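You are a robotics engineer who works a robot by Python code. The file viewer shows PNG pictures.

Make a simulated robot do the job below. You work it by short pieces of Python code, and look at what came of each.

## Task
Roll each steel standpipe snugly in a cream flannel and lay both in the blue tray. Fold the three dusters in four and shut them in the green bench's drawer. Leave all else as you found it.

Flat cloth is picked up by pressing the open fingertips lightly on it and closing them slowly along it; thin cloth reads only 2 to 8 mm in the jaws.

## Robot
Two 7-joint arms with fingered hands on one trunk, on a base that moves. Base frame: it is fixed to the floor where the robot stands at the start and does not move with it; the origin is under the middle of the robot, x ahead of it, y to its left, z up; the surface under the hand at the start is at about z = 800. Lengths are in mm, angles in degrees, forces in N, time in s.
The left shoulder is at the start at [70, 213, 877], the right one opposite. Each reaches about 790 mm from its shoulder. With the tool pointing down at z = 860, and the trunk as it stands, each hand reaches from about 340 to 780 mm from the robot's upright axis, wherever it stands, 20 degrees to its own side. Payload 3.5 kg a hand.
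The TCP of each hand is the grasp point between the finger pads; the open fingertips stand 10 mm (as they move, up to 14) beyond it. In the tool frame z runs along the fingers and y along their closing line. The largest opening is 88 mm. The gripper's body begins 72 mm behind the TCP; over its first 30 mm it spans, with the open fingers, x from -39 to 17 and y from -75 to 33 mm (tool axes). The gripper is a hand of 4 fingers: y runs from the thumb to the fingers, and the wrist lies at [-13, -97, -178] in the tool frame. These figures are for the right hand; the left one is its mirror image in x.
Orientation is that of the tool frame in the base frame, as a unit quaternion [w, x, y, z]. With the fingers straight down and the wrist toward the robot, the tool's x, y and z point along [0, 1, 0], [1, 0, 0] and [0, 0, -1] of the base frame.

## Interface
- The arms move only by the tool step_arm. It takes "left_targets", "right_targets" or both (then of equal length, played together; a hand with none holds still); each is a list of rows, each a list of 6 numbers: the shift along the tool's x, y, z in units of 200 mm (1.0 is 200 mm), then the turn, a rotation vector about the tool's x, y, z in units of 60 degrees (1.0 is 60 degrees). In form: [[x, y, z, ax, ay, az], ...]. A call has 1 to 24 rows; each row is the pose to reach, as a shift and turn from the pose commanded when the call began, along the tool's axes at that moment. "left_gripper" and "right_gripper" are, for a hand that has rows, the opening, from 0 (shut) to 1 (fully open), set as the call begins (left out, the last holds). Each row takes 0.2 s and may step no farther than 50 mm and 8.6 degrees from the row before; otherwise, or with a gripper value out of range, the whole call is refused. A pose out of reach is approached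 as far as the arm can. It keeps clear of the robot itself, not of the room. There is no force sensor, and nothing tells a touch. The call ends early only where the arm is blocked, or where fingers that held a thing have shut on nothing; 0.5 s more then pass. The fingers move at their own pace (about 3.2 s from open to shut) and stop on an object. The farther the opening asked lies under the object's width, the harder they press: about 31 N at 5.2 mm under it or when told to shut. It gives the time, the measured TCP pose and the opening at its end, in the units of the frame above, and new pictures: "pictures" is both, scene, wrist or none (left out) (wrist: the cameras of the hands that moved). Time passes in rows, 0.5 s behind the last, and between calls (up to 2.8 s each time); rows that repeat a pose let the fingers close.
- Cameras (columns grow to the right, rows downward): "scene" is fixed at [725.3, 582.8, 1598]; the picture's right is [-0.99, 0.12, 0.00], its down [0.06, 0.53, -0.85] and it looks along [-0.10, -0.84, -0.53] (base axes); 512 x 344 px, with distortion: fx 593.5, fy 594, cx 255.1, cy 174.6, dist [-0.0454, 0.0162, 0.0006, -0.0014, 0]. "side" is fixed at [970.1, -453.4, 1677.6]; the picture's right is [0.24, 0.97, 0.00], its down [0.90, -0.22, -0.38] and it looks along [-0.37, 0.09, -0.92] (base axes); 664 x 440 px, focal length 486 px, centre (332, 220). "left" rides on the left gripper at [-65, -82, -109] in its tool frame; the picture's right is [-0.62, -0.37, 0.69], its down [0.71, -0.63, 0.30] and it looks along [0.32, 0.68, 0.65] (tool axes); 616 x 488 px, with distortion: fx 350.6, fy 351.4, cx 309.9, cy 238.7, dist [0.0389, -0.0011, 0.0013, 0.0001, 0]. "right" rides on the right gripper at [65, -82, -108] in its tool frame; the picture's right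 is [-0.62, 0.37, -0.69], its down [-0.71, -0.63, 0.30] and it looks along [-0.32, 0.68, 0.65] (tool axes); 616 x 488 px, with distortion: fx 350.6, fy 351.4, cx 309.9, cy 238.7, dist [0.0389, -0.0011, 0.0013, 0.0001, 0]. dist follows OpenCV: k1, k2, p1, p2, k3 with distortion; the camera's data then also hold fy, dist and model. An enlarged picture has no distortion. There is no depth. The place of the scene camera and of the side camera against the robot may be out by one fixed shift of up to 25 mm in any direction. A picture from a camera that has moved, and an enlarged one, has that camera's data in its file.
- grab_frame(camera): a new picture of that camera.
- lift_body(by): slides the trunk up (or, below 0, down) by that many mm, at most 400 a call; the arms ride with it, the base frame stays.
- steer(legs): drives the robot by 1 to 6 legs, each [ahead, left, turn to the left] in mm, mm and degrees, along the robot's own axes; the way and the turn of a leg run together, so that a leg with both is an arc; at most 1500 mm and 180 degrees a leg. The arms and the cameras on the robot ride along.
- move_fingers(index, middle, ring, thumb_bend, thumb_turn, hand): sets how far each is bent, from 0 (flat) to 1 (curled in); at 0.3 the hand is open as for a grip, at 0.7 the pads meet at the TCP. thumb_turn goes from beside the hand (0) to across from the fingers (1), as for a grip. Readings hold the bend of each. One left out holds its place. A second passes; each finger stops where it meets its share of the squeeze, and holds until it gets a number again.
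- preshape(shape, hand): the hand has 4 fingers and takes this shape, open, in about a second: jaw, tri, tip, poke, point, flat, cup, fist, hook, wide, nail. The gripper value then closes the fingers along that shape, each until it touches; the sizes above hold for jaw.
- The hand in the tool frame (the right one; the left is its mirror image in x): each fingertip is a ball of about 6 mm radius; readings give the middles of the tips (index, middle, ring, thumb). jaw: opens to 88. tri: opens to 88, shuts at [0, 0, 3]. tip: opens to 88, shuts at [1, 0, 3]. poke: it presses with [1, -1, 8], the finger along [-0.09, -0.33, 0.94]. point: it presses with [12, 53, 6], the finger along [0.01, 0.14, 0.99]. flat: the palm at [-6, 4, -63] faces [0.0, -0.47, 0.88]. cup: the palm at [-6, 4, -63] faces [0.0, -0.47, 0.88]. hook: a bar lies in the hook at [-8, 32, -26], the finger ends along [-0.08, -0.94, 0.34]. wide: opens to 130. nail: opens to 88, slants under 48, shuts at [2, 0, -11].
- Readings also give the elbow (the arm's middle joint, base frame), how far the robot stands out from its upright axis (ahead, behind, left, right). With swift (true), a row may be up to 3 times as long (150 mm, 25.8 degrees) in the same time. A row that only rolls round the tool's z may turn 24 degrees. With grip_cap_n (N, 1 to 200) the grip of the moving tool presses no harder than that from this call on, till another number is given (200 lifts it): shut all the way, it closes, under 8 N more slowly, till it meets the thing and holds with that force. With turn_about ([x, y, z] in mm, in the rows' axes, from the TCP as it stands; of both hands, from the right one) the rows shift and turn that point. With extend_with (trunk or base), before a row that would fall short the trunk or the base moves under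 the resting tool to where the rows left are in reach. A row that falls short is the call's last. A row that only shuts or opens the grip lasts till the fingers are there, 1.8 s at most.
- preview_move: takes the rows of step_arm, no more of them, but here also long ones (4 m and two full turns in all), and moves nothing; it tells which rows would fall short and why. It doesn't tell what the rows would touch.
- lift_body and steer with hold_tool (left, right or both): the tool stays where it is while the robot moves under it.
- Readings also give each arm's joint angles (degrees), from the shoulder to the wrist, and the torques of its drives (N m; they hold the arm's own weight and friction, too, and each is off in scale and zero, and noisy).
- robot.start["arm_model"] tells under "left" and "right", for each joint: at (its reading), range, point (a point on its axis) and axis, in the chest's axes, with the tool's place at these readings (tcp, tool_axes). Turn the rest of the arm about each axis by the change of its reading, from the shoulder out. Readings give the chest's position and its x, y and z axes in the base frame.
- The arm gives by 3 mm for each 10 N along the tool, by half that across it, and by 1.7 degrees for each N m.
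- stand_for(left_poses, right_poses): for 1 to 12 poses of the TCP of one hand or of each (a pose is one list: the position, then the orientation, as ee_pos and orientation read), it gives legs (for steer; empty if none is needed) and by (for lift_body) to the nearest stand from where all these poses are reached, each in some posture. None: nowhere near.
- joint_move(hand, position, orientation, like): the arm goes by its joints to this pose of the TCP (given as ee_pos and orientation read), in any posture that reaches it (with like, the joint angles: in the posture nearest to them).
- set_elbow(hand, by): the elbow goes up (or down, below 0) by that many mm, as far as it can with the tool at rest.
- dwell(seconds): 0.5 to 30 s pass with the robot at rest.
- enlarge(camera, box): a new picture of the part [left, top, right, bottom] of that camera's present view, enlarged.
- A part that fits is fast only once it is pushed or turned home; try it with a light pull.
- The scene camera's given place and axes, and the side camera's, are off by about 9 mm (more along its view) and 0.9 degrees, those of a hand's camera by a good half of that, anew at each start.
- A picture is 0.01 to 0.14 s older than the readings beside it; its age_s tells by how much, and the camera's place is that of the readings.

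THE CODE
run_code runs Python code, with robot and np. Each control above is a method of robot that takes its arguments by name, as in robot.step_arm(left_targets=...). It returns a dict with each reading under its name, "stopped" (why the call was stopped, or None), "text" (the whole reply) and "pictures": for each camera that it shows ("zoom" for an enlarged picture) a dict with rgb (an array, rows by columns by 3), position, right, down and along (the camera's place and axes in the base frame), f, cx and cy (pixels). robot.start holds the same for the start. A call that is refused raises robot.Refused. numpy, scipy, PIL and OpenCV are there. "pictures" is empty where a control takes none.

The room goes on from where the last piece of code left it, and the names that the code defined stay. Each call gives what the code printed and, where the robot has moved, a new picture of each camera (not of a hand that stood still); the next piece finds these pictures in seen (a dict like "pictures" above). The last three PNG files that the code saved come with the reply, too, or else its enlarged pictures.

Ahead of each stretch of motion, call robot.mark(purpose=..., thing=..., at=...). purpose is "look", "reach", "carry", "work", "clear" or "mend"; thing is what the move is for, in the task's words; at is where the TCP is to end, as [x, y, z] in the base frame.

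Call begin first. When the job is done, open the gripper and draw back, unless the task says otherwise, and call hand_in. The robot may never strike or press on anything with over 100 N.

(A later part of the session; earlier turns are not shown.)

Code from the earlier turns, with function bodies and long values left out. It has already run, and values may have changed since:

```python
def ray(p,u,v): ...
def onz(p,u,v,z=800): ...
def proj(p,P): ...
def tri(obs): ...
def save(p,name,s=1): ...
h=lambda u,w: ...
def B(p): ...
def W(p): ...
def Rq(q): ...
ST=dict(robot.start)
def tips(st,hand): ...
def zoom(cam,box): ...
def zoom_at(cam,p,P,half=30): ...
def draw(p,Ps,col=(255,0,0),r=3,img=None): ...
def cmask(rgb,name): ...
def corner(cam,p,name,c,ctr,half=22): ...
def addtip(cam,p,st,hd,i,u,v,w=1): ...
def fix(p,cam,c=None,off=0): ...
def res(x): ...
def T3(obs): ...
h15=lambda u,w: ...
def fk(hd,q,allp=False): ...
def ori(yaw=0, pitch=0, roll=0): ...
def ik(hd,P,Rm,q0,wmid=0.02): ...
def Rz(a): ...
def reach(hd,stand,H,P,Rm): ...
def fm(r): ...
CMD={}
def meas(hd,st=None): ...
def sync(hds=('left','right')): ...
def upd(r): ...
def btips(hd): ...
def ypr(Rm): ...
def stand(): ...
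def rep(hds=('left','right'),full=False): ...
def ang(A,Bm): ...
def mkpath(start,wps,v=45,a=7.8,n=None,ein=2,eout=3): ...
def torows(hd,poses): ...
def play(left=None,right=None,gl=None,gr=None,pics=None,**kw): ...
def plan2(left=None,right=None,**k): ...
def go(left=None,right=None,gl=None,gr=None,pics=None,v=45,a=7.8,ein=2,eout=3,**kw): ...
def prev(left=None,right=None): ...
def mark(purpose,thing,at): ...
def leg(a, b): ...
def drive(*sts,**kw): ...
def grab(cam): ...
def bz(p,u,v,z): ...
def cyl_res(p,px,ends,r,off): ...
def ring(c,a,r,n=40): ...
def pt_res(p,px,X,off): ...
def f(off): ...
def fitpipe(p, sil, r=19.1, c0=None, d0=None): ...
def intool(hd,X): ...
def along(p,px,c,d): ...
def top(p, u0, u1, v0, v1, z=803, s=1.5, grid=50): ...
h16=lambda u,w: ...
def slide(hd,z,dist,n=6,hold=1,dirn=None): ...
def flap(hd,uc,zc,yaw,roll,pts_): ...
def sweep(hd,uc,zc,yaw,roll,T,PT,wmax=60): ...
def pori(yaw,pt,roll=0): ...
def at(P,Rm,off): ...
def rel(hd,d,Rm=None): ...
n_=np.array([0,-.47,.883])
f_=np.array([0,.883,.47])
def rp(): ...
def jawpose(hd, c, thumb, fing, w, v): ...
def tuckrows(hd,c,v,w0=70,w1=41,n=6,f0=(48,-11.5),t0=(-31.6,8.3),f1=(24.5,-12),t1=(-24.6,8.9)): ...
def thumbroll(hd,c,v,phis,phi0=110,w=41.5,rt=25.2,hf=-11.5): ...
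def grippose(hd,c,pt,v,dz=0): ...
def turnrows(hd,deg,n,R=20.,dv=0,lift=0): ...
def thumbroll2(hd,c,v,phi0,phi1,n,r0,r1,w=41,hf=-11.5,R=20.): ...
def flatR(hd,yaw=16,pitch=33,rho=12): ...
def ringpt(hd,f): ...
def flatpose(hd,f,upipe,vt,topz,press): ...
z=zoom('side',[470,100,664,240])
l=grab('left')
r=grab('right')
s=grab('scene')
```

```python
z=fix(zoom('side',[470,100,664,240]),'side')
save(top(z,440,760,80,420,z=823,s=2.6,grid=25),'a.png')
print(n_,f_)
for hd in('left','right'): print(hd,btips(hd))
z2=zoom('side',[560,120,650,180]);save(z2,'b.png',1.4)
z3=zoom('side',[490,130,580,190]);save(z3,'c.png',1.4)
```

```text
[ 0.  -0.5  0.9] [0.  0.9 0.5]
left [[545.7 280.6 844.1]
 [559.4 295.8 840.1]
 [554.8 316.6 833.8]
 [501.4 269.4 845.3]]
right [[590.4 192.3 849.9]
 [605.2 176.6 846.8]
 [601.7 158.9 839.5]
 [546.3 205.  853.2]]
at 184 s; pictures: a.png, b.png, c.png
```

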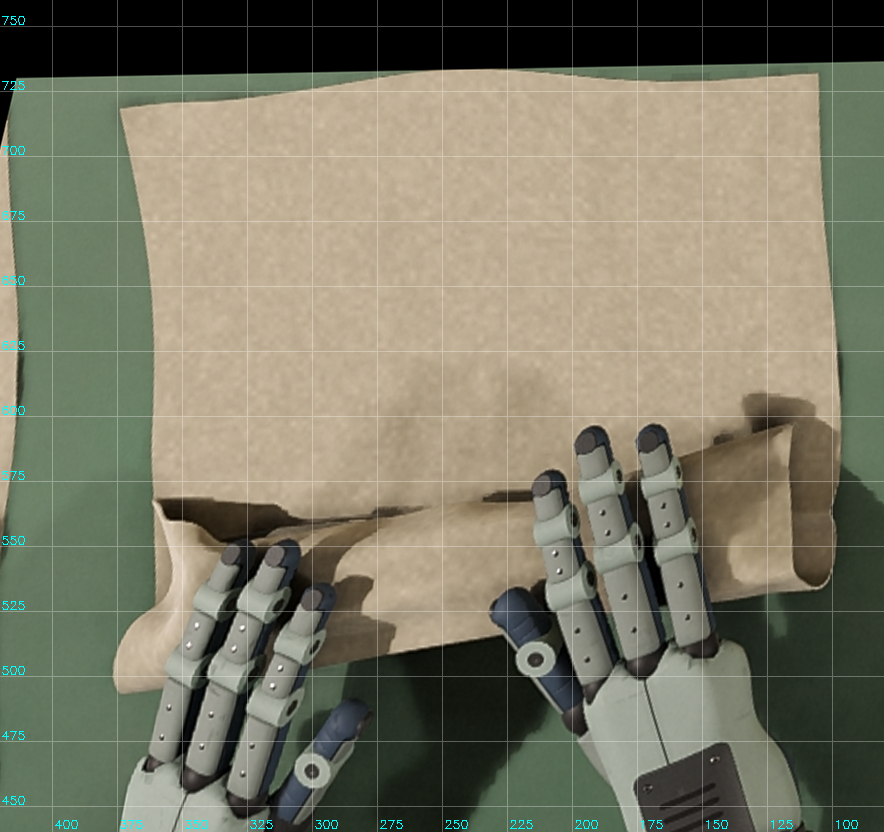

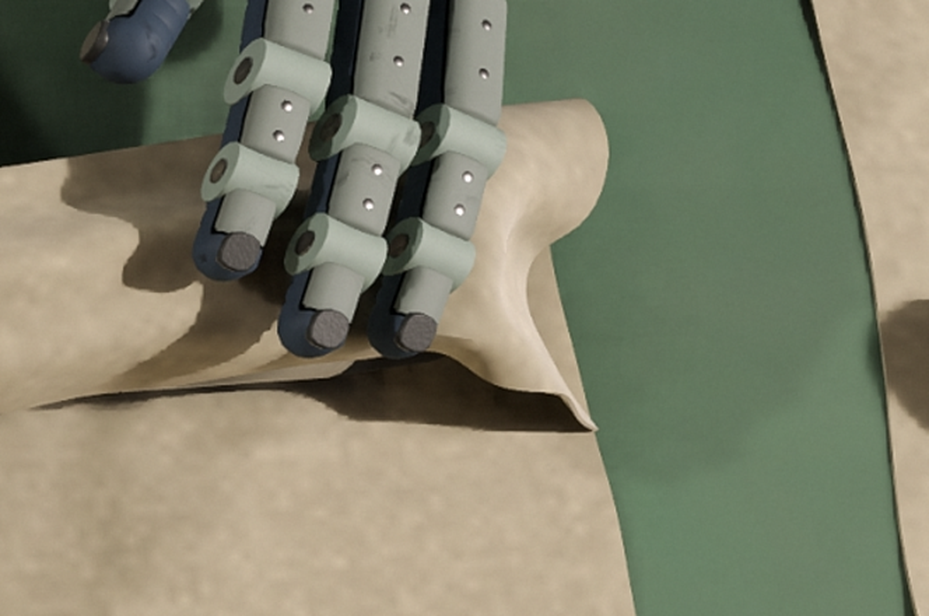

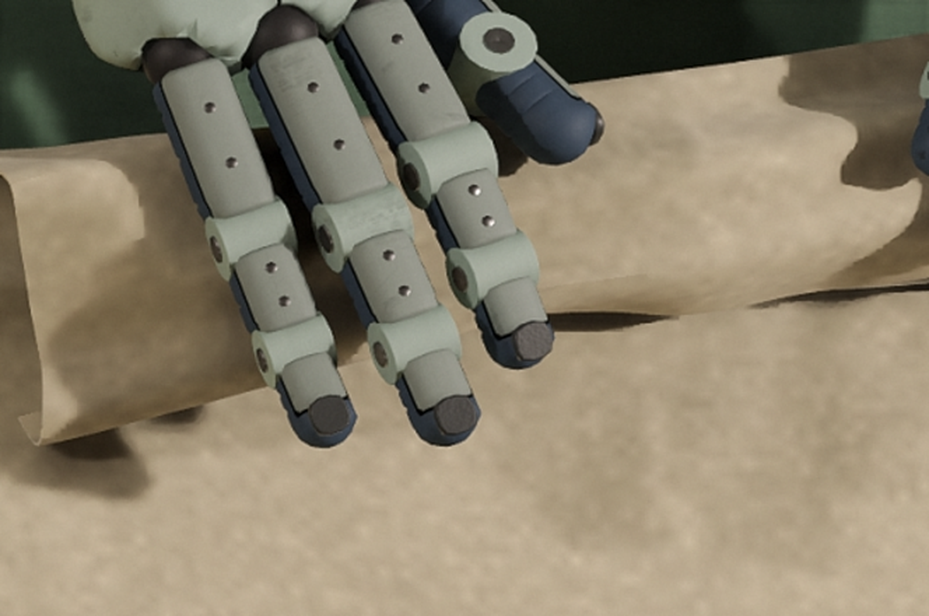

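```python
a=np.radians(6);d=np.array([np.cos(a),np.sin(a),0])
Lw=[rel('left',d*8+[0,-3,-2.5]),rel('left',d*50+[0,-4,-3.5]),rel('left',d*98+[0,-5,-4.5])]
Rw=[rel('right',d*6+[0,0,0]),rel('right',d*46+[0,0,-0.8]),rel('right',d*90+[0,0,-2])]
prev(Lw,Rw)
mark('work','roll the standpipe in the cream flannel',Rw[-1][0])
go(Lw,Rw,v=10)
rep(full=True)
z=fix(zoom('side',[470,100,664,240]),'side')
save(top(z,440,760,80,420,z=823,s=2.6,grid=25),'a.png');save(z,'b.png',1.4)
```

```text
every row is in reach
left fingertips at the last pose, as now bent (base frame): [[695.0, 112.0, 839.0], [712.0, 123.0, 835.0], [714.0, 142.0, 830.0], [649.0, 112.0, 841.0]]
right fingertips at the last pose, as now bent (base frame): [[709.0, 21.0, 844.0], [719.0, 3.0, 841.0], [711.0, -16.0, 834.0], [670.0, 43.0, 847.0]]
t 187.5 stand [ 87.2 260.2  -0.3] H 1199.8
  left [587.3 299.5 780.8] ypr [ -9.2  32.3 -13.9] err [-0.8  0.2  5.1] w 80.6 q [46, 33, 71, 94, -48, 36, -112]
    tips [[-10.2, 81.4, -21.1], [8.8, 88.7, -16.4], [27.4, 82.7, -20.5], [-33.5, 46.5, -39.2]] z [843.7 839.9 836.3 844.6] bend [0.01, 0.0, 0.0, 0.32, 0.0] tq [7.58, 1.85, 2.87, 2.04, 0.06, 0.32, 0.13]
  right [624.5 188.  788.5] ypr [ 9.  32.4 14.6] err [-0.5 -0.4  7.5] w 80.6 q [67, 28, 44, 89, -48, 41, -86]
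    tips [[9.9, 80.8, -21.0], [-9.6, 89.2, -16.4], [-27.8, 82.2, -20.3], [33.8, 47.1, -38.7]] z [851.1 847.7 843.3 852.5] bend [0.01, 0.0, 0.0, 0.32, 0.0] tq [7.11, 2.06, 1.16, 0.02, 0.98, 0.3, -0.08]
at 188 s; pictures: scene, right, left, side, a.png, b.png
```

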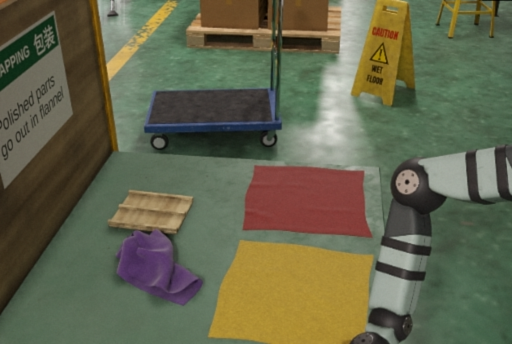

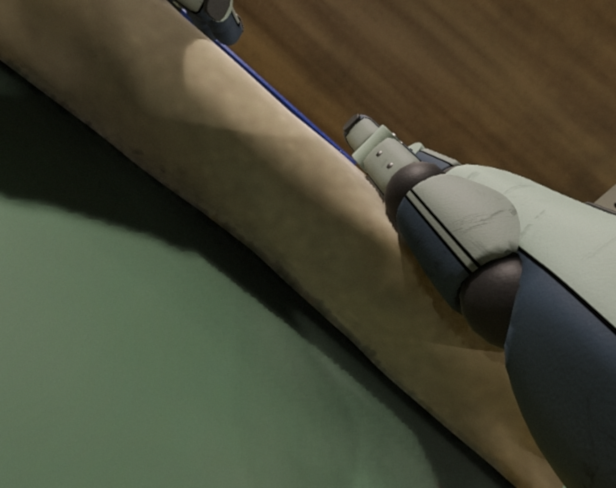

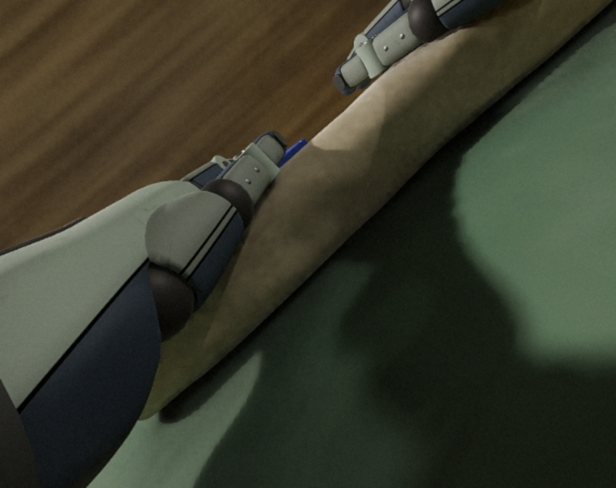

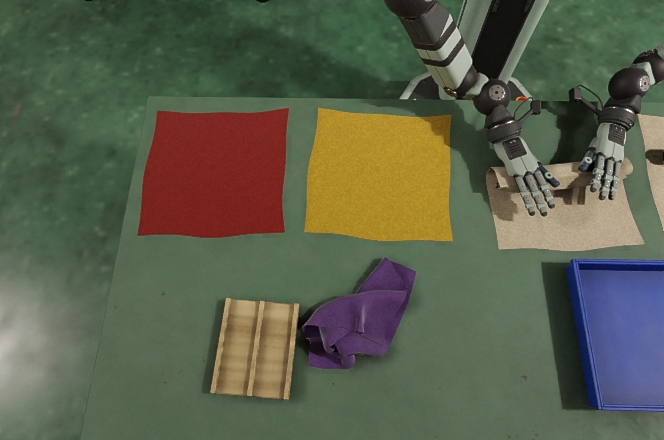

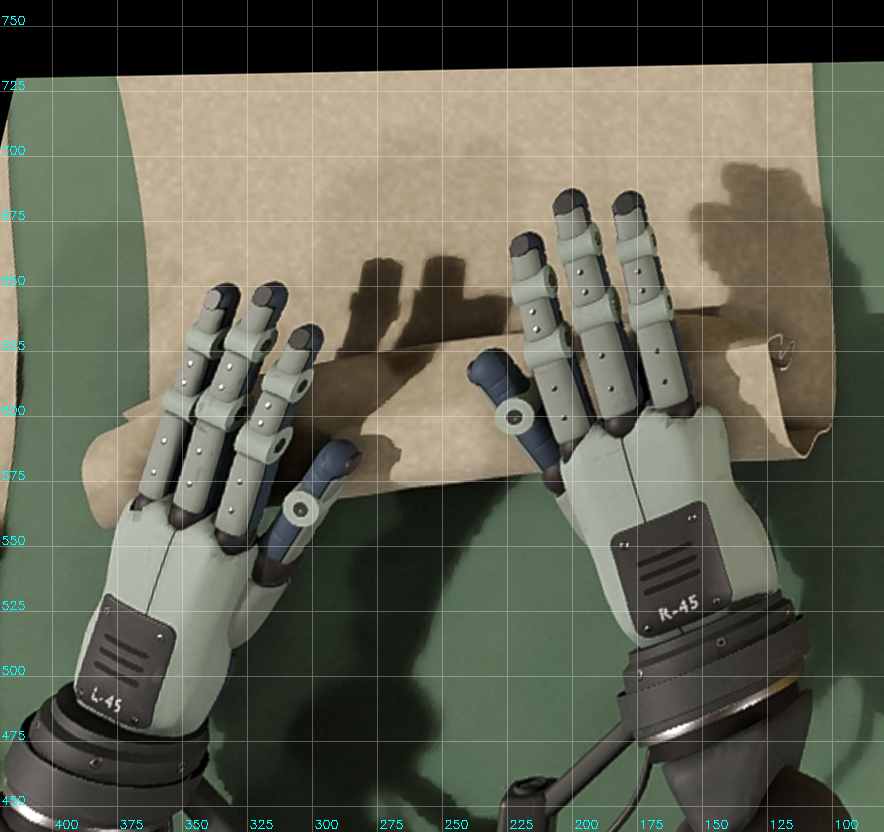

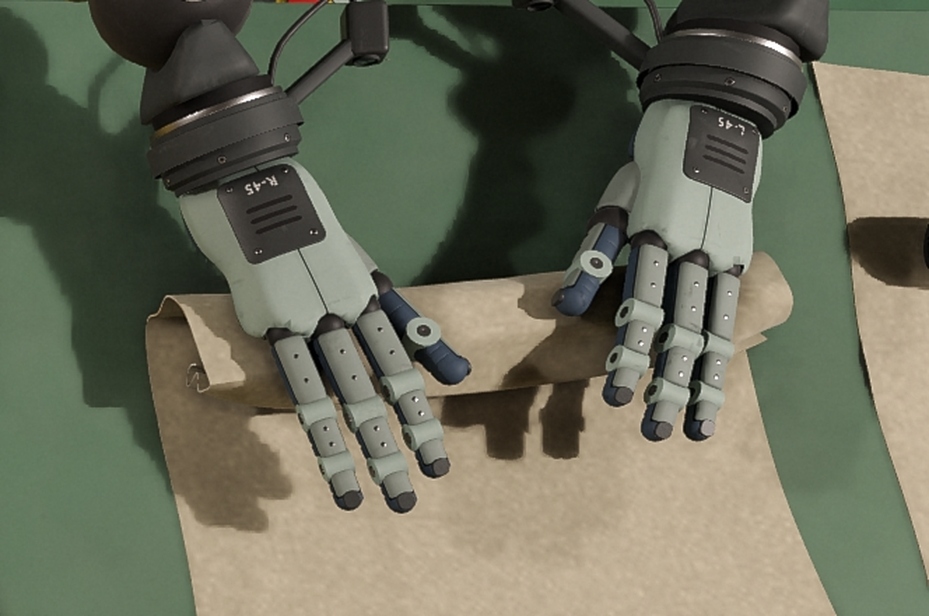

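```python
z=fix(zoom('side',[470,130,664,270]),'side')
save(top(z,500,800,80,420,z=804,s=2.6,grid=25),'a.png')
z3=zoom('side',[480,155,540,205]);save(z3,'b.png',1.2)
z2=zoom('side',[590,145,650,195]);save(z2,'c.png',1.2)
```

```text
at 188 s; pictures: a.png, b.png, c.png
```

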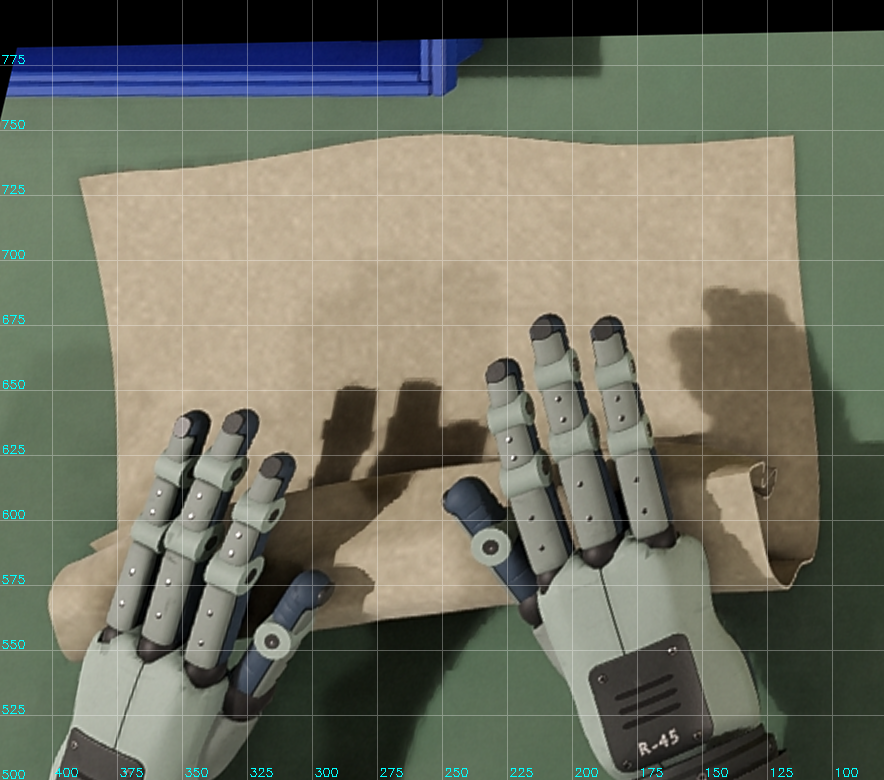

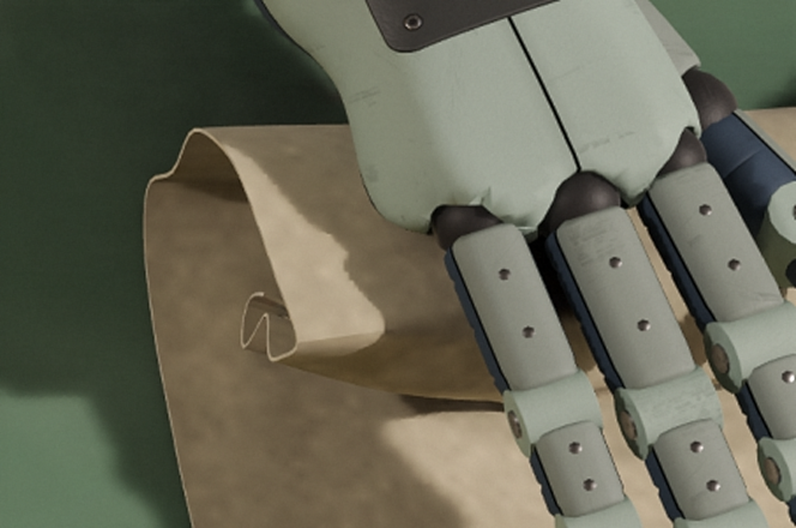

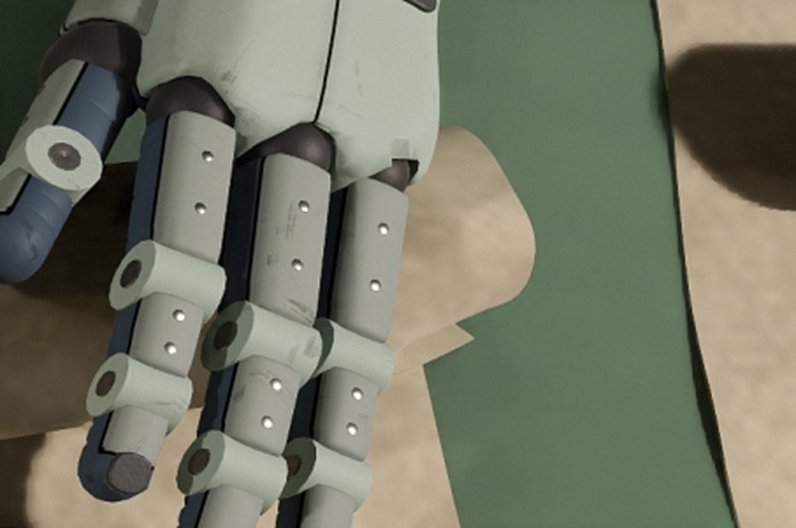

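```python
def resetflat(hd,f,upipe,vt,topz,press,up=13):
    P,Rm=flatpose(hd,f,upipe,vt,topz,press);p=meas(hd)[0]
    return [(p+[0,0,up*.7],Rm),(p+(P-p)*[.25,.25,0]+[0,0,up],Rm),(P+(p-P)*[.15,.15,0]+[0,0,up+press],Rm),(P+[0,0,press+4],Rm),(P,Rm)]
Rw=resetflat('right',55,605,188,842,2.5);print(Rw[-1][0])
mark('reach','roll the standpipe in the cream flannel',Rw[-1][0])
go(None,Rw,v=28);rep(['right'],True)
z=fix(zoom('side',[470,130,664,270]),'side')
save(top(z,480,780,80,420,z=823,s=2.6,grid=25),'a.png')
```

```text
[546.1 188.  790.4]
t 189.6 stand [ 87.3 260.2  -0.3] H 1198.6
  right [545.5 187.  791.3] ypr [ 9.1 32.2 14.3] err [-0.6 -1.   0.9] w 80.6 q [62, 30, 39, 102, -70, 45, -108]
    tips [[9.9, 80.8, -21.0], [-9.6, 89.2, -16.4], [-27.8, 82.2, -20.3], [33.9, 48.3, -40.3]] z [853.6 850.3 845.9 857.2] bend [0.01, 0.0, 0.0, 0.7, 0.0] tq [9.06, 1.25, 3.14, 2.06, -1.13, -0.28, 0.04]
at 190 s; pictures: scene, right, side, a.png
```

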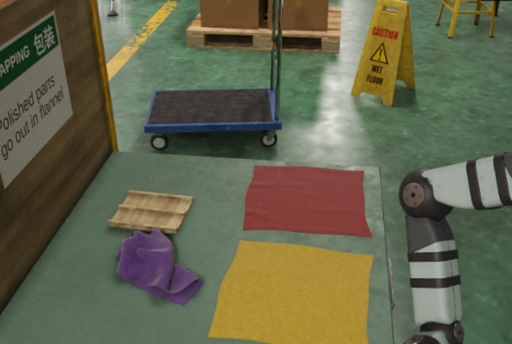

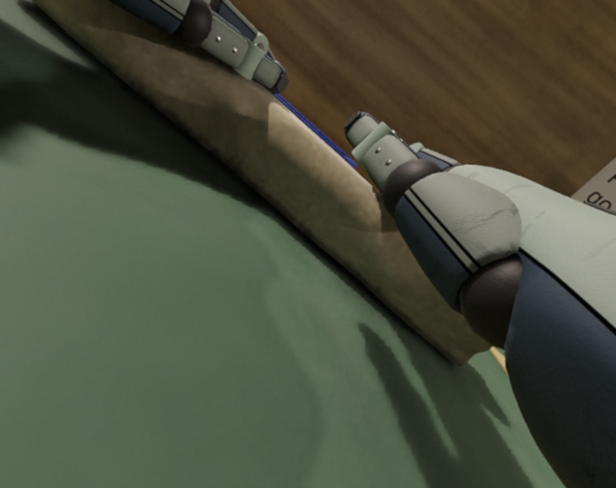

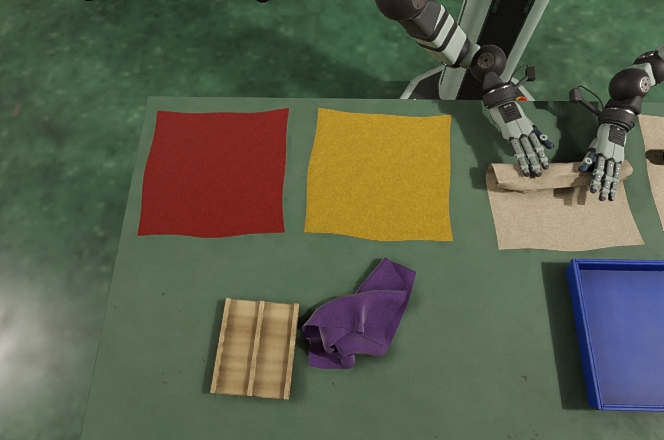

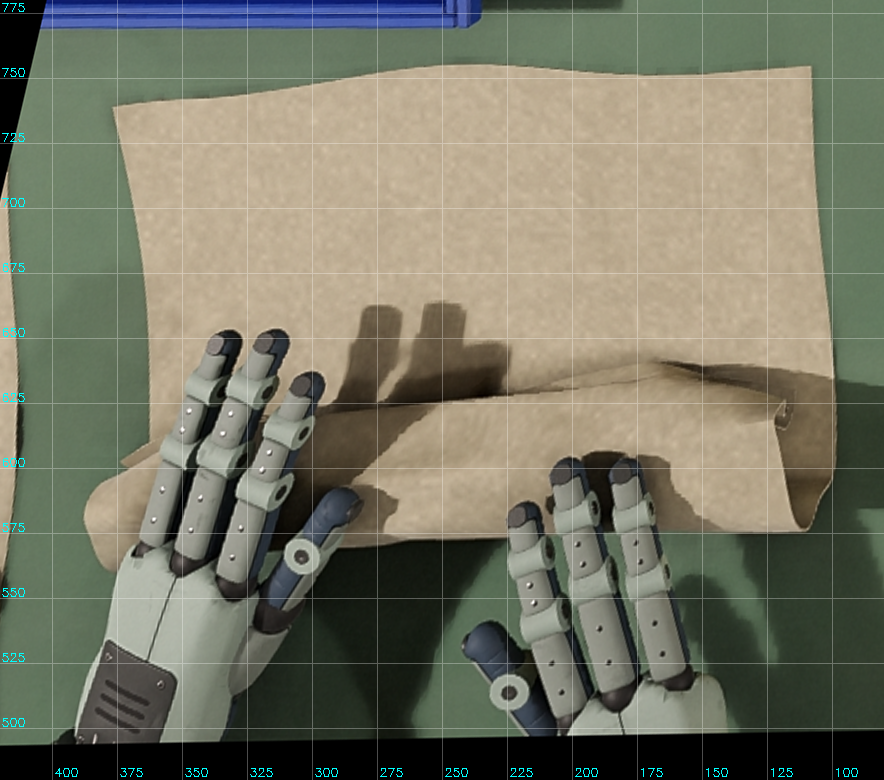

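```python
z3=zoom('side',[480,150,590,215]);save(z3,'b.png',1.8)
z3=zoom('side',[480,155,530,200]);save(z3,'c.png',1.3)
```

```text
at 190 s; pictures: b.png, c.png
```

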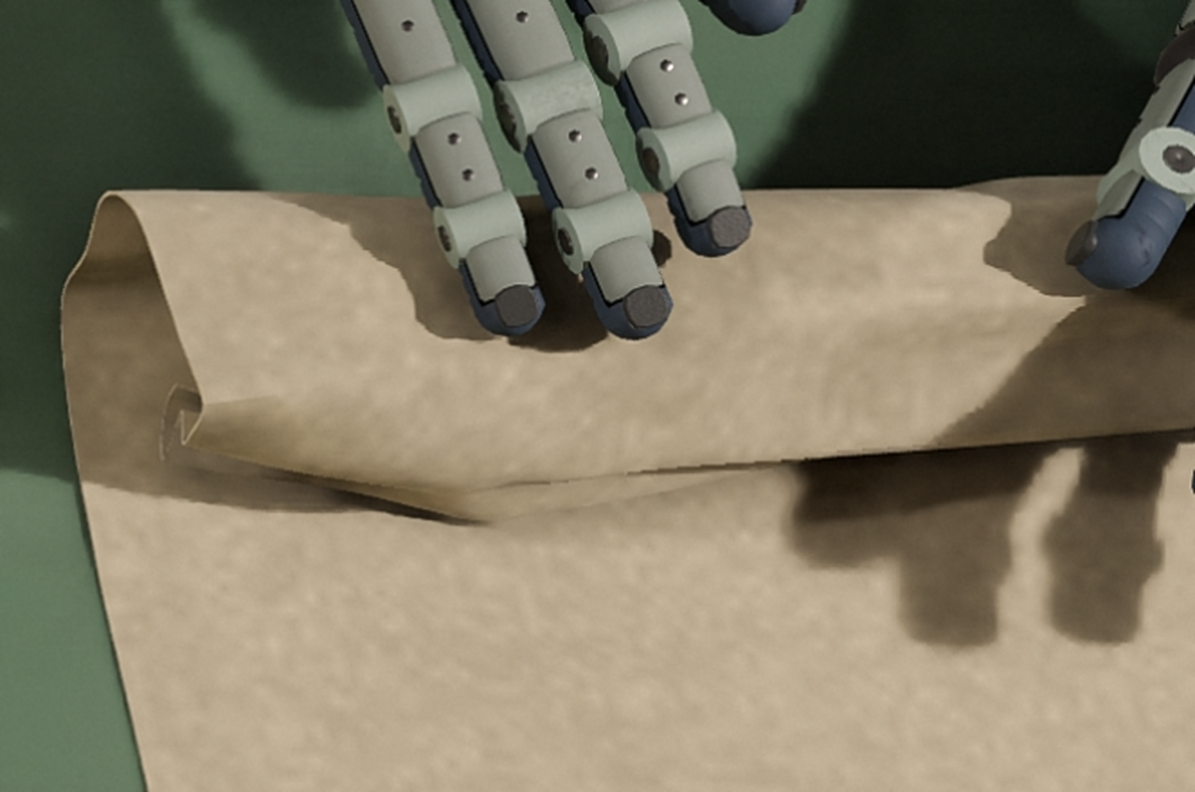

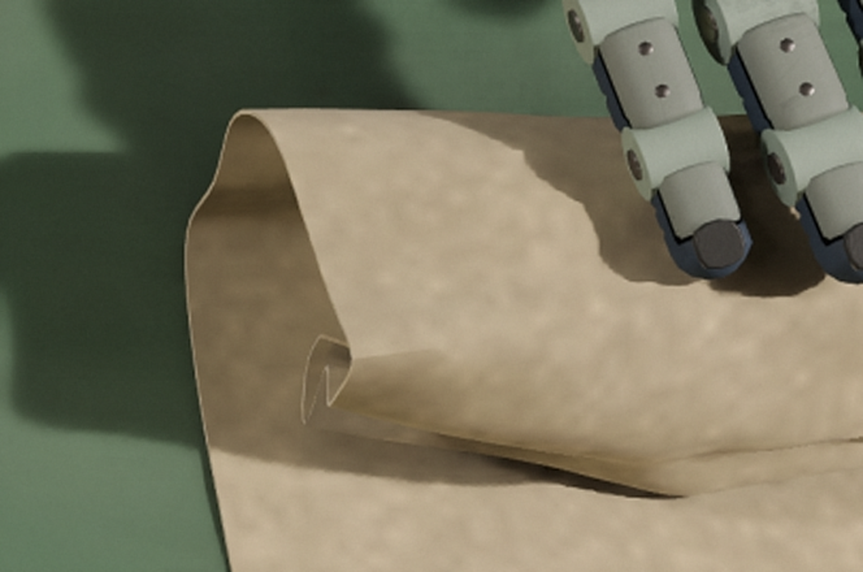

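```python
def camp(hd,pose): return pose[0]+pose[1]@np.array([65 if hd=='right' else -65,-82,-108])
print('left cam',camp('left',CMD['left']),'right cam',camp('right',CMD['right']))
for v_ in(180,195,205):
    for pt in(25,0,-22):
        g=grippose('right',(599,820),pt,v_);print(v_,pt,g[0],camp('right',g),reach('right',stand(),1199,*g))
for u_ in (540,560,580):
    g=flatpose('right',55,u_,190,842,2.5);print(u_,g[0],reach('right',stand(),1199,*g),reach('right',stand(),1260,*g),reach('right',stand(),1150,*g))
    g=flatpose('left',55,u_,295,842,2.5);print(u_,g[0],reach('left',stand(),1199,*g))
print([(j['range']) for j in robot.start['arm_model']['right']['joints']] if 'joints' in robot.start['arm_model']['right'] else robot.start['arm_model']['right'])
```

```text
left cam [450.2 284.9 833.9] right cam [408.2 202.3 848.6]
180 25 [597.3 180.  823.3] [472.3 227.7 892.1] (array([ 91.6,  17. ,  29.7, 107.6, -13.3,  69.2, -44.2]), np.float64(0.014381074115175743), np.float64(36.35746233038731))
180 0 [598.8 180.  823.8] [514.7 227.7 938.9] (array([102.5,  13.8,  36.5, 101.8,  25.2,  32.3, -10.6]), np.float64(0.008724289964901724), np.float64(36.81444902176333))
180 -22 [600.3 180.  823.5] [565.4 227.7 961.8] (array([102.4,  10.6,  38.4,  84.8,  30.8,  -3.4, -11.5]), np.float64(0.008375664045151346), np.float64(33.57965862002289))
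195 25 [597.3 195.  823.3] [472.3 242.7 892.1] (array([ 91.5,  14.6,  32.6, 106.8,  -4.2,  70.1, -36.8]), np.float64(0.003916382464352447), np.float64(37.16683785730275))
195 0 [598.8 195.  823.8] [514.7 242.7 938.9] (array([102.3,  11. ,  37.3, 100.7,  26.9,  32. ,  -7.9]), np.float64(0.01635177977631694), np.float64(34.03418750721369))
195 -22 [600.3 195.  823.5] [565.4 242.7 961.8] (array([100.9,   9.6,  41.6,  83.3,  33.8,  -2.9, -11.8]), np.float64(0.009029717336801434), np.float64(32.61538631124932))
205 25 [597.3 205.  823.3] [472.3 252.7 892.1] (array([ 90.6,  13.9,  35.1, 106.1,   0.2,  70.5, -34.4]), np.float64(0.003751591534529867), np.float64(36.907839449594164))
205 0 [598.8 205.  823.8] [514.7 252.7 938.9] (array([100.3,  11.5,  41. ,  99.7,  30. ,  32.6,  -8.8]), np.float64(0.012218314405691585), np.float64(34.50925511564053))
205 -22 [600.3 205.  823.5] [565.4 252.7 961.8] (array([101.2,   7.4,  40.5,  82.6,  32.9,  -3.6,  -9.9]), np.float64(0.007976643409914849), np.float64(30.422201568339005))
540 [481.1 190.  790.4] (array([  29.4,   41.8,   74.3,  111.9,  -63. ,   29.2, -135.2]), np.float64(0.034901693805375694), np.float64(21.02313012840819)) (array([  33. ,   34.4,   62.9,   95. ,  -67.1,   27.3, -122.4]), np.float64(0.04150234083658735), np.float64(16.909275815258724)) (array([  29.6,   45.1,   78.1,  123.2,  -63.2,   34. , -142.9]), np.float64(0.014449054909121503), np.float64(20.79367914819531))
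540 [481.1 295.  790.4] (array([  24.8,   35.6,   79.9,  110.1,  -63.1,   31. , -141.2]), np.float64(0.010709856909005118), np.float64(20.871474050342947))
560 [501.1 190.  790.4] (array([  39.9,   39.6,   63.9,  108.9,  -65.3,   33.4, -127.9]), np.float64(0.012454038857484827), np.float64(18.71063270368613)) (array([  43. ,   30.4,   50.2,   91.6,  -70.3,   33.9, -113.5]), np.float64(0.014270732082210467), np.float64(13.677573023188117)) (array([  36.2,   44.7,   74.5,  120.5,  -61.2,   36.4, -136.8]), np.float64(0.03222241891088079), np.float64(22.756176918999884))
560 [501.1 295.  790.4] (array([  32.5,   34.8,   73.8,  107.4,  -63.3,   34.3, -134.7]), np.float64(0.03478920157750713), np.float64(20.730479634945333))
580 [521.1 190.  790.4] (array([  44.3,   38.8,   62.1,  106.4,  -62.4,   35. , -122.4]), np.float64(0.03335987497207778), np.float64(21.623347741317126)) (array([  45.1,   30.1,   51. ,   89.4,  -66.2,   34.2, -109.4]), np.float64(0.038180147681055036), np.float64(17.811145848681633)) (array([  44.2,   43.6,   68.5,  117.6,  -60. ,   38.8, -129.6]), np.float64(0.031884576097618106), np.float64(24.039690196948754))
580 [521.1 295.  790.4] (array([  40.7,   33.4,   66.5,  104.5,  -63.2,   37.8, -127.1]), np.float64(0.03438653361684598), np.float64(20.78364014604977))
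{'at': [169.83, 0.91, -84.56, 92.49, -81.58, -42.29, -4.76], 'range': [[-66.0, 170.0], [-23.0, 147.0], [-147.0, 147.0], [2.0, 144.0], [-84.0, 84.0], [-115.0, 115.0], [-172.0, 172.0]], 'point': [[68.5, -143.9, 0.5], [68.5, -211.4, 0.6], [83.9, -212.6, 87.8], [122.7, -244.4, 290.3], [146.2, -466.3, 302.5], [217.2, -470.0, 289.3], [250.6, -470.0, 245.6]], 'axis': [[0.0, -1.0, 0.0017], [0.9846, -0.0003, -0.1749], [0.1749, -0.0142, 0.9845], [0.9804, 0.0945, -0.1728], [-0.1787, 0.0574, -0.9822], [-0.0615, -0.997, -0.047], [0.6062, 0.0002, -0.7953]], 'slides': [False, False, False, False, False, False, False], 'tcp': [315.0, -457.6, 112.0], 'tool_axes': [[-0.0046, 1.0, -0.0033], [1.0, 0.0046, 0.0054], [0.0055, -0.0033, -1.0]]}
at 190 s; pictures: none, as the robot has not moved
```

```python
c=np.array([598.,820.5]);g=grippose('right',c+[5,1],16,192)
mark('reach','the standpipe rolled in the cream flannel',g[0])
go(None,[rel('right',[2,0,22]),(g[0]+[-6,0,52],g[1])],v=40)
upd(robot.preshape(shape='jaw',hand='right'))
go(None,[(g[0]+[0,0,25],g[1]),g],gr=66,v=14)
rep(full=True)
z=fix(zoom('side',[470,130,664,270]),'side')
save(top(z,480,780,80,420,z=823,s=2.6,grid=25),'a.png')
```

```text
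t 195.6 stand [ 87.3 260.2  -0.3] H 1198.8
  left [589.4 299.5 781.2] ypr [ -9.4  32.2 -13.8] err [1.2 0.2 5.5] w 80.6 q [46, 33, 71, 94, -48, 36, -112]
    tips [[-10.2, 81.4, -21.1], [8.8, 88.7, -16.4], [27.2, 81.0, -18.9], [-34.6, 48.6, -40.2]] z [844.  840.2 834.5 847.1] bend [0.01, 0.0, 0.0, 0.32, 0.0] tq [5.52, 2.55, 1.01, 2.01, 0.71, 0.52, 0.2]
  right [601.8 191.2 825.9] ypr [ 2.7 16.1  6.4] err [ 0.  -0.8  0.8] w 66.9 q [66, 36, 75, 107, 5, 62, -71]
    tips [[5.1, 39.6, 2.5], [-8.8, 39.1, 2.9], [-21.9, 38.8, 0.3], [0.0, -39.6, 3.4]] z [835.  833.  834.  811.7] bend [0.4, 0.4, 0.4, 0.39, 0.99] tq [11.42, 1.57, 5.25, 2.29, -1.0, 0.11, 0.04]
at 196 s; pictures: scene, right, side, a.png
```

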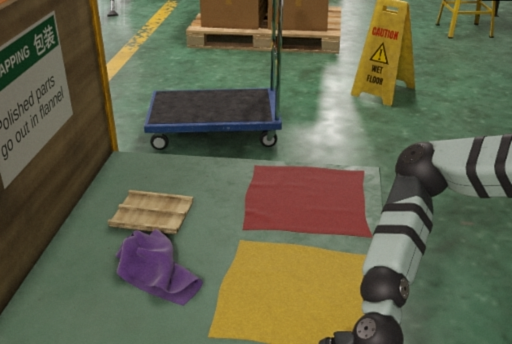

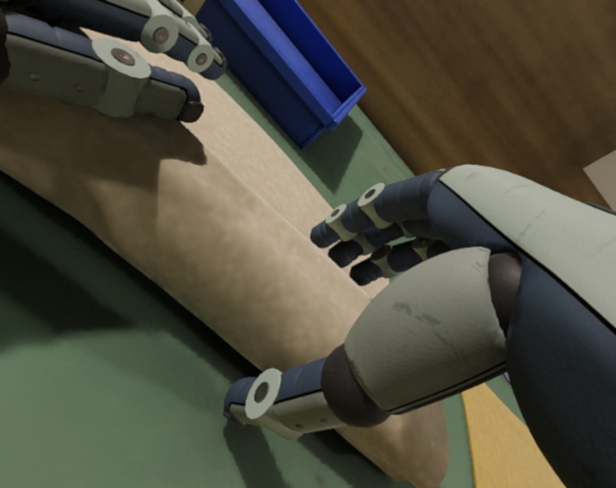

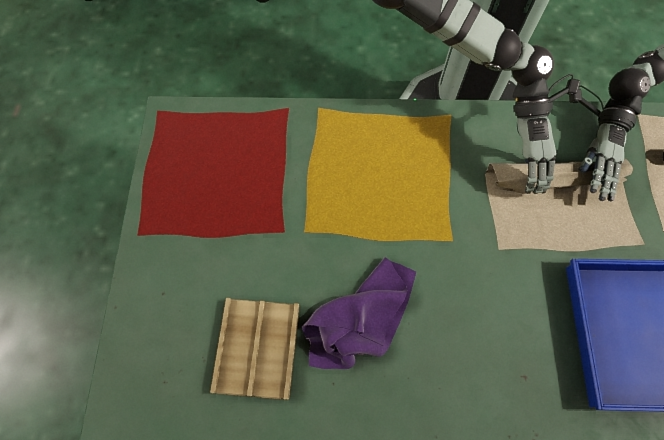

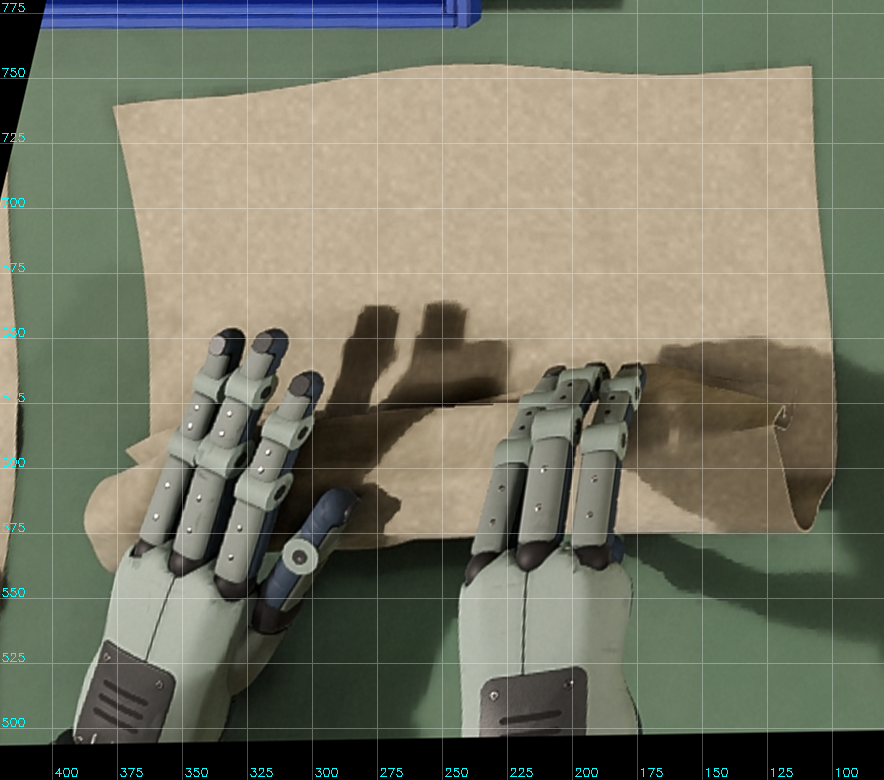

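```python
mark('work','roll the standpipe in the cream flannel',CMD['right'][0]+[-60,0,0])
p,Rm=CMD['right']
play(None,[(p+[-1.2*i,0,-0.25*i],Rm) for i in range(1,5)]+[(p+[-4.8,0,-1],Rm)]*2,gr=28,grip_cap_n=13)
rep(['right'],True);print(btips('right'))
w=ST['right_width']
if 36<w<46:
    rows=turnrows('right',42,9,R=21,lift=2.5)
    pl=CMD['left'][0];Rl=CMD['left'][1]
    Ll=[(pl+[2,0,9],Rl),(pl+[2,2,20],Rl)]+[(pl+[2-9*i,3,20+1.5*i],Rl) for i in range(1,8)]
    play(Ll,rows);rep(full=True);print(btips('right'))
z=fix(zoom('side',[470,130,664,270]),'side')
save(top(z,480,780,80,420,z=823,s=2.6,grid=25),'a.png')
```

```text
t 197.2 stand [ 87.3 260.2  -0.3] H 1198.8
  right [597.7 191.5 825.3] ypr [ 2.8 16.1  6.6] err [ 0.7 -0.5  1.2] w 34.8 q [66, 36, 74, 108, 4, 63, -71]
    tips [[5.5, 22.6, 2.6], [-9.9, 21.4, 3.1], [-23.0, 20.9, 0.6], [1.0, -26.4, 3.5]] z [829.7 827.2 828.  814.7] bend [0.56, 0.56, 0.56, 0.53, 1.0] tq [10.25, 1.33, 4.53, 1.86, -0.74, 0.11, 0.03]
[[619.7 198.4 829.7]
 [619.9 183.1 827.2]
 [619.8 169.8 828. ]
 [573.2 191.7 814.7]]
at 197 s; pictures: scene, right, side, a.png
```

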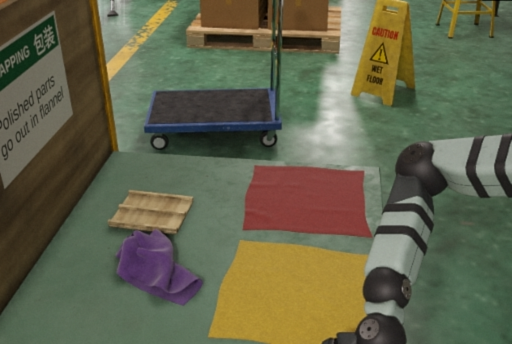

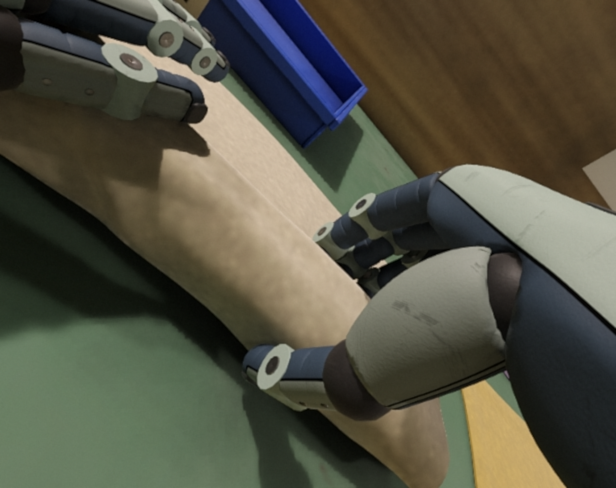

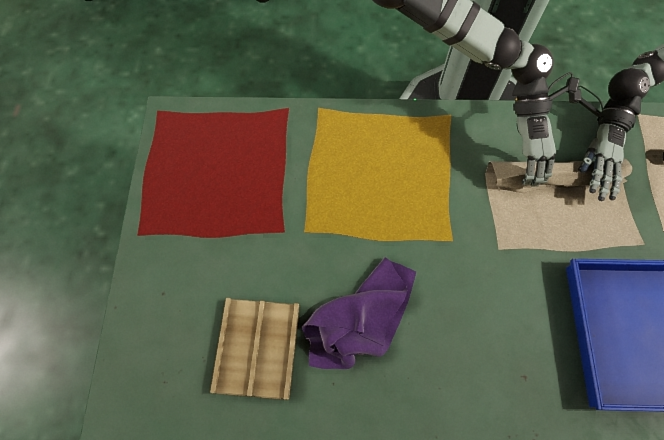

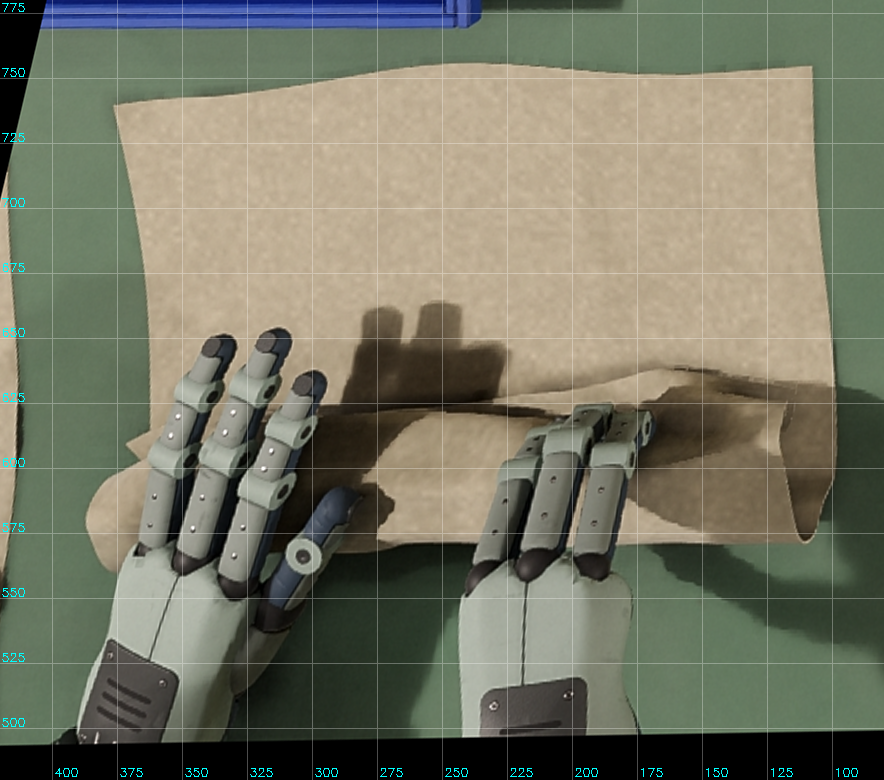

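```python
rows=turnrows('right',42,8,R=22,lift=2.0)
pe,Re=rows[-1]
rows+=[(pe+[-d,0,0],Re) for d in (4,14,30,46,60,68,70)]
pl=CMD['left'][0];Rl=CMD['left'][1]
Pl,_=flatpose('left',54,536,300,840,-12)
ks=[0,.02,.08,.2,.35,.5,.65,.78,.88,.95,1,1,1,1,1];zs=[9,19,24,26,26,26,26,26,26,26,26,26,26,26,26]
Ll=[(np.array([pl[0]+(Pl[0]-pl[0])*k,pl[1]+(Pl[1]-pl[1])*k,pl[2]+z_+4]),Rl) for k,z_ in zip(ks,zs)]
prev(Ll,rows);print(Ll[-1][0],pe)
play(Ll,rows);rep(full=True);print(btips('right'))
z=fix(zoom('side',[470,110,664,250]),'side')
save(top(z,430,730,80,420,z=823,s=2.6,grid=25),'a.png');save(z,'b.png',1.5)
```

```text
every row is in reach
left fingertips at the last pose, as now bent (base frame): [[589.0, 141.0, 869.0], [606.0, 152.0, 866.0], [609.0, 173.0, 864.0], [544.0, 140.0, 872.0]]
right fingertips at the last pose, as now bent (base frame): [[595.0, 47.0, 814.0], [591.0, 33.0, 812.0], [588.0, 20.0, 813.0], [551.0, 52.0, 835.0]]
[478.1 300.  805.7] [614.7 192.  825.1]
t 200.7 stand [ 87.3 260.2  -0.3] H 1198.6
  left [478.1 300.2 807.3] ypr [ -9.3  32.  -14.5] err [-0.   0.2  1.6] w 80.6 q [34, 37, 67, 115, -72, 35, -141]
    tips [[-10.2, 81.4, -21.1], [8.8, 88.7, -16.4], [26.7, 82.1, -20.2], [-35.0, 47.4, -40.6]] z [869.9 865.8 861.7 873.2] bend [0.01, 0.0, 0.0, 0.32, 0.0] tq [6.35, 2.3, 3.23, 4.44, -0.71, -0.85, 0.04]
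  right [546.1 191.6 825.9] ypr [  2.9 -26.    8.5] err [ 1.4 -0.4  0.8] w 32.5 q [76, 25, 88, 90, 70, 19, -27]
    tips [[5.5, 22.6, 2.6], [-9.4, 21.2, 3.3], [-23.4, 17.8, 0.7], [2.9, -25.4, 3.6]] z [814.4 812.4 814.3 834.2] bend [0.55, 0.57, 0.6, 0.55, 1.0] tq [11.8, 0.28, 4.91, 1.06, 0.04, -0.1, -0.06]
[[565.3 198.4 814.4]
 [563.5 183.6 812.4]
 [561.4 169.3 814.3]
 [521.7 193.7 834.2]]
at 201 s; pictures: scene, right, left, side, a.png, b.png
```

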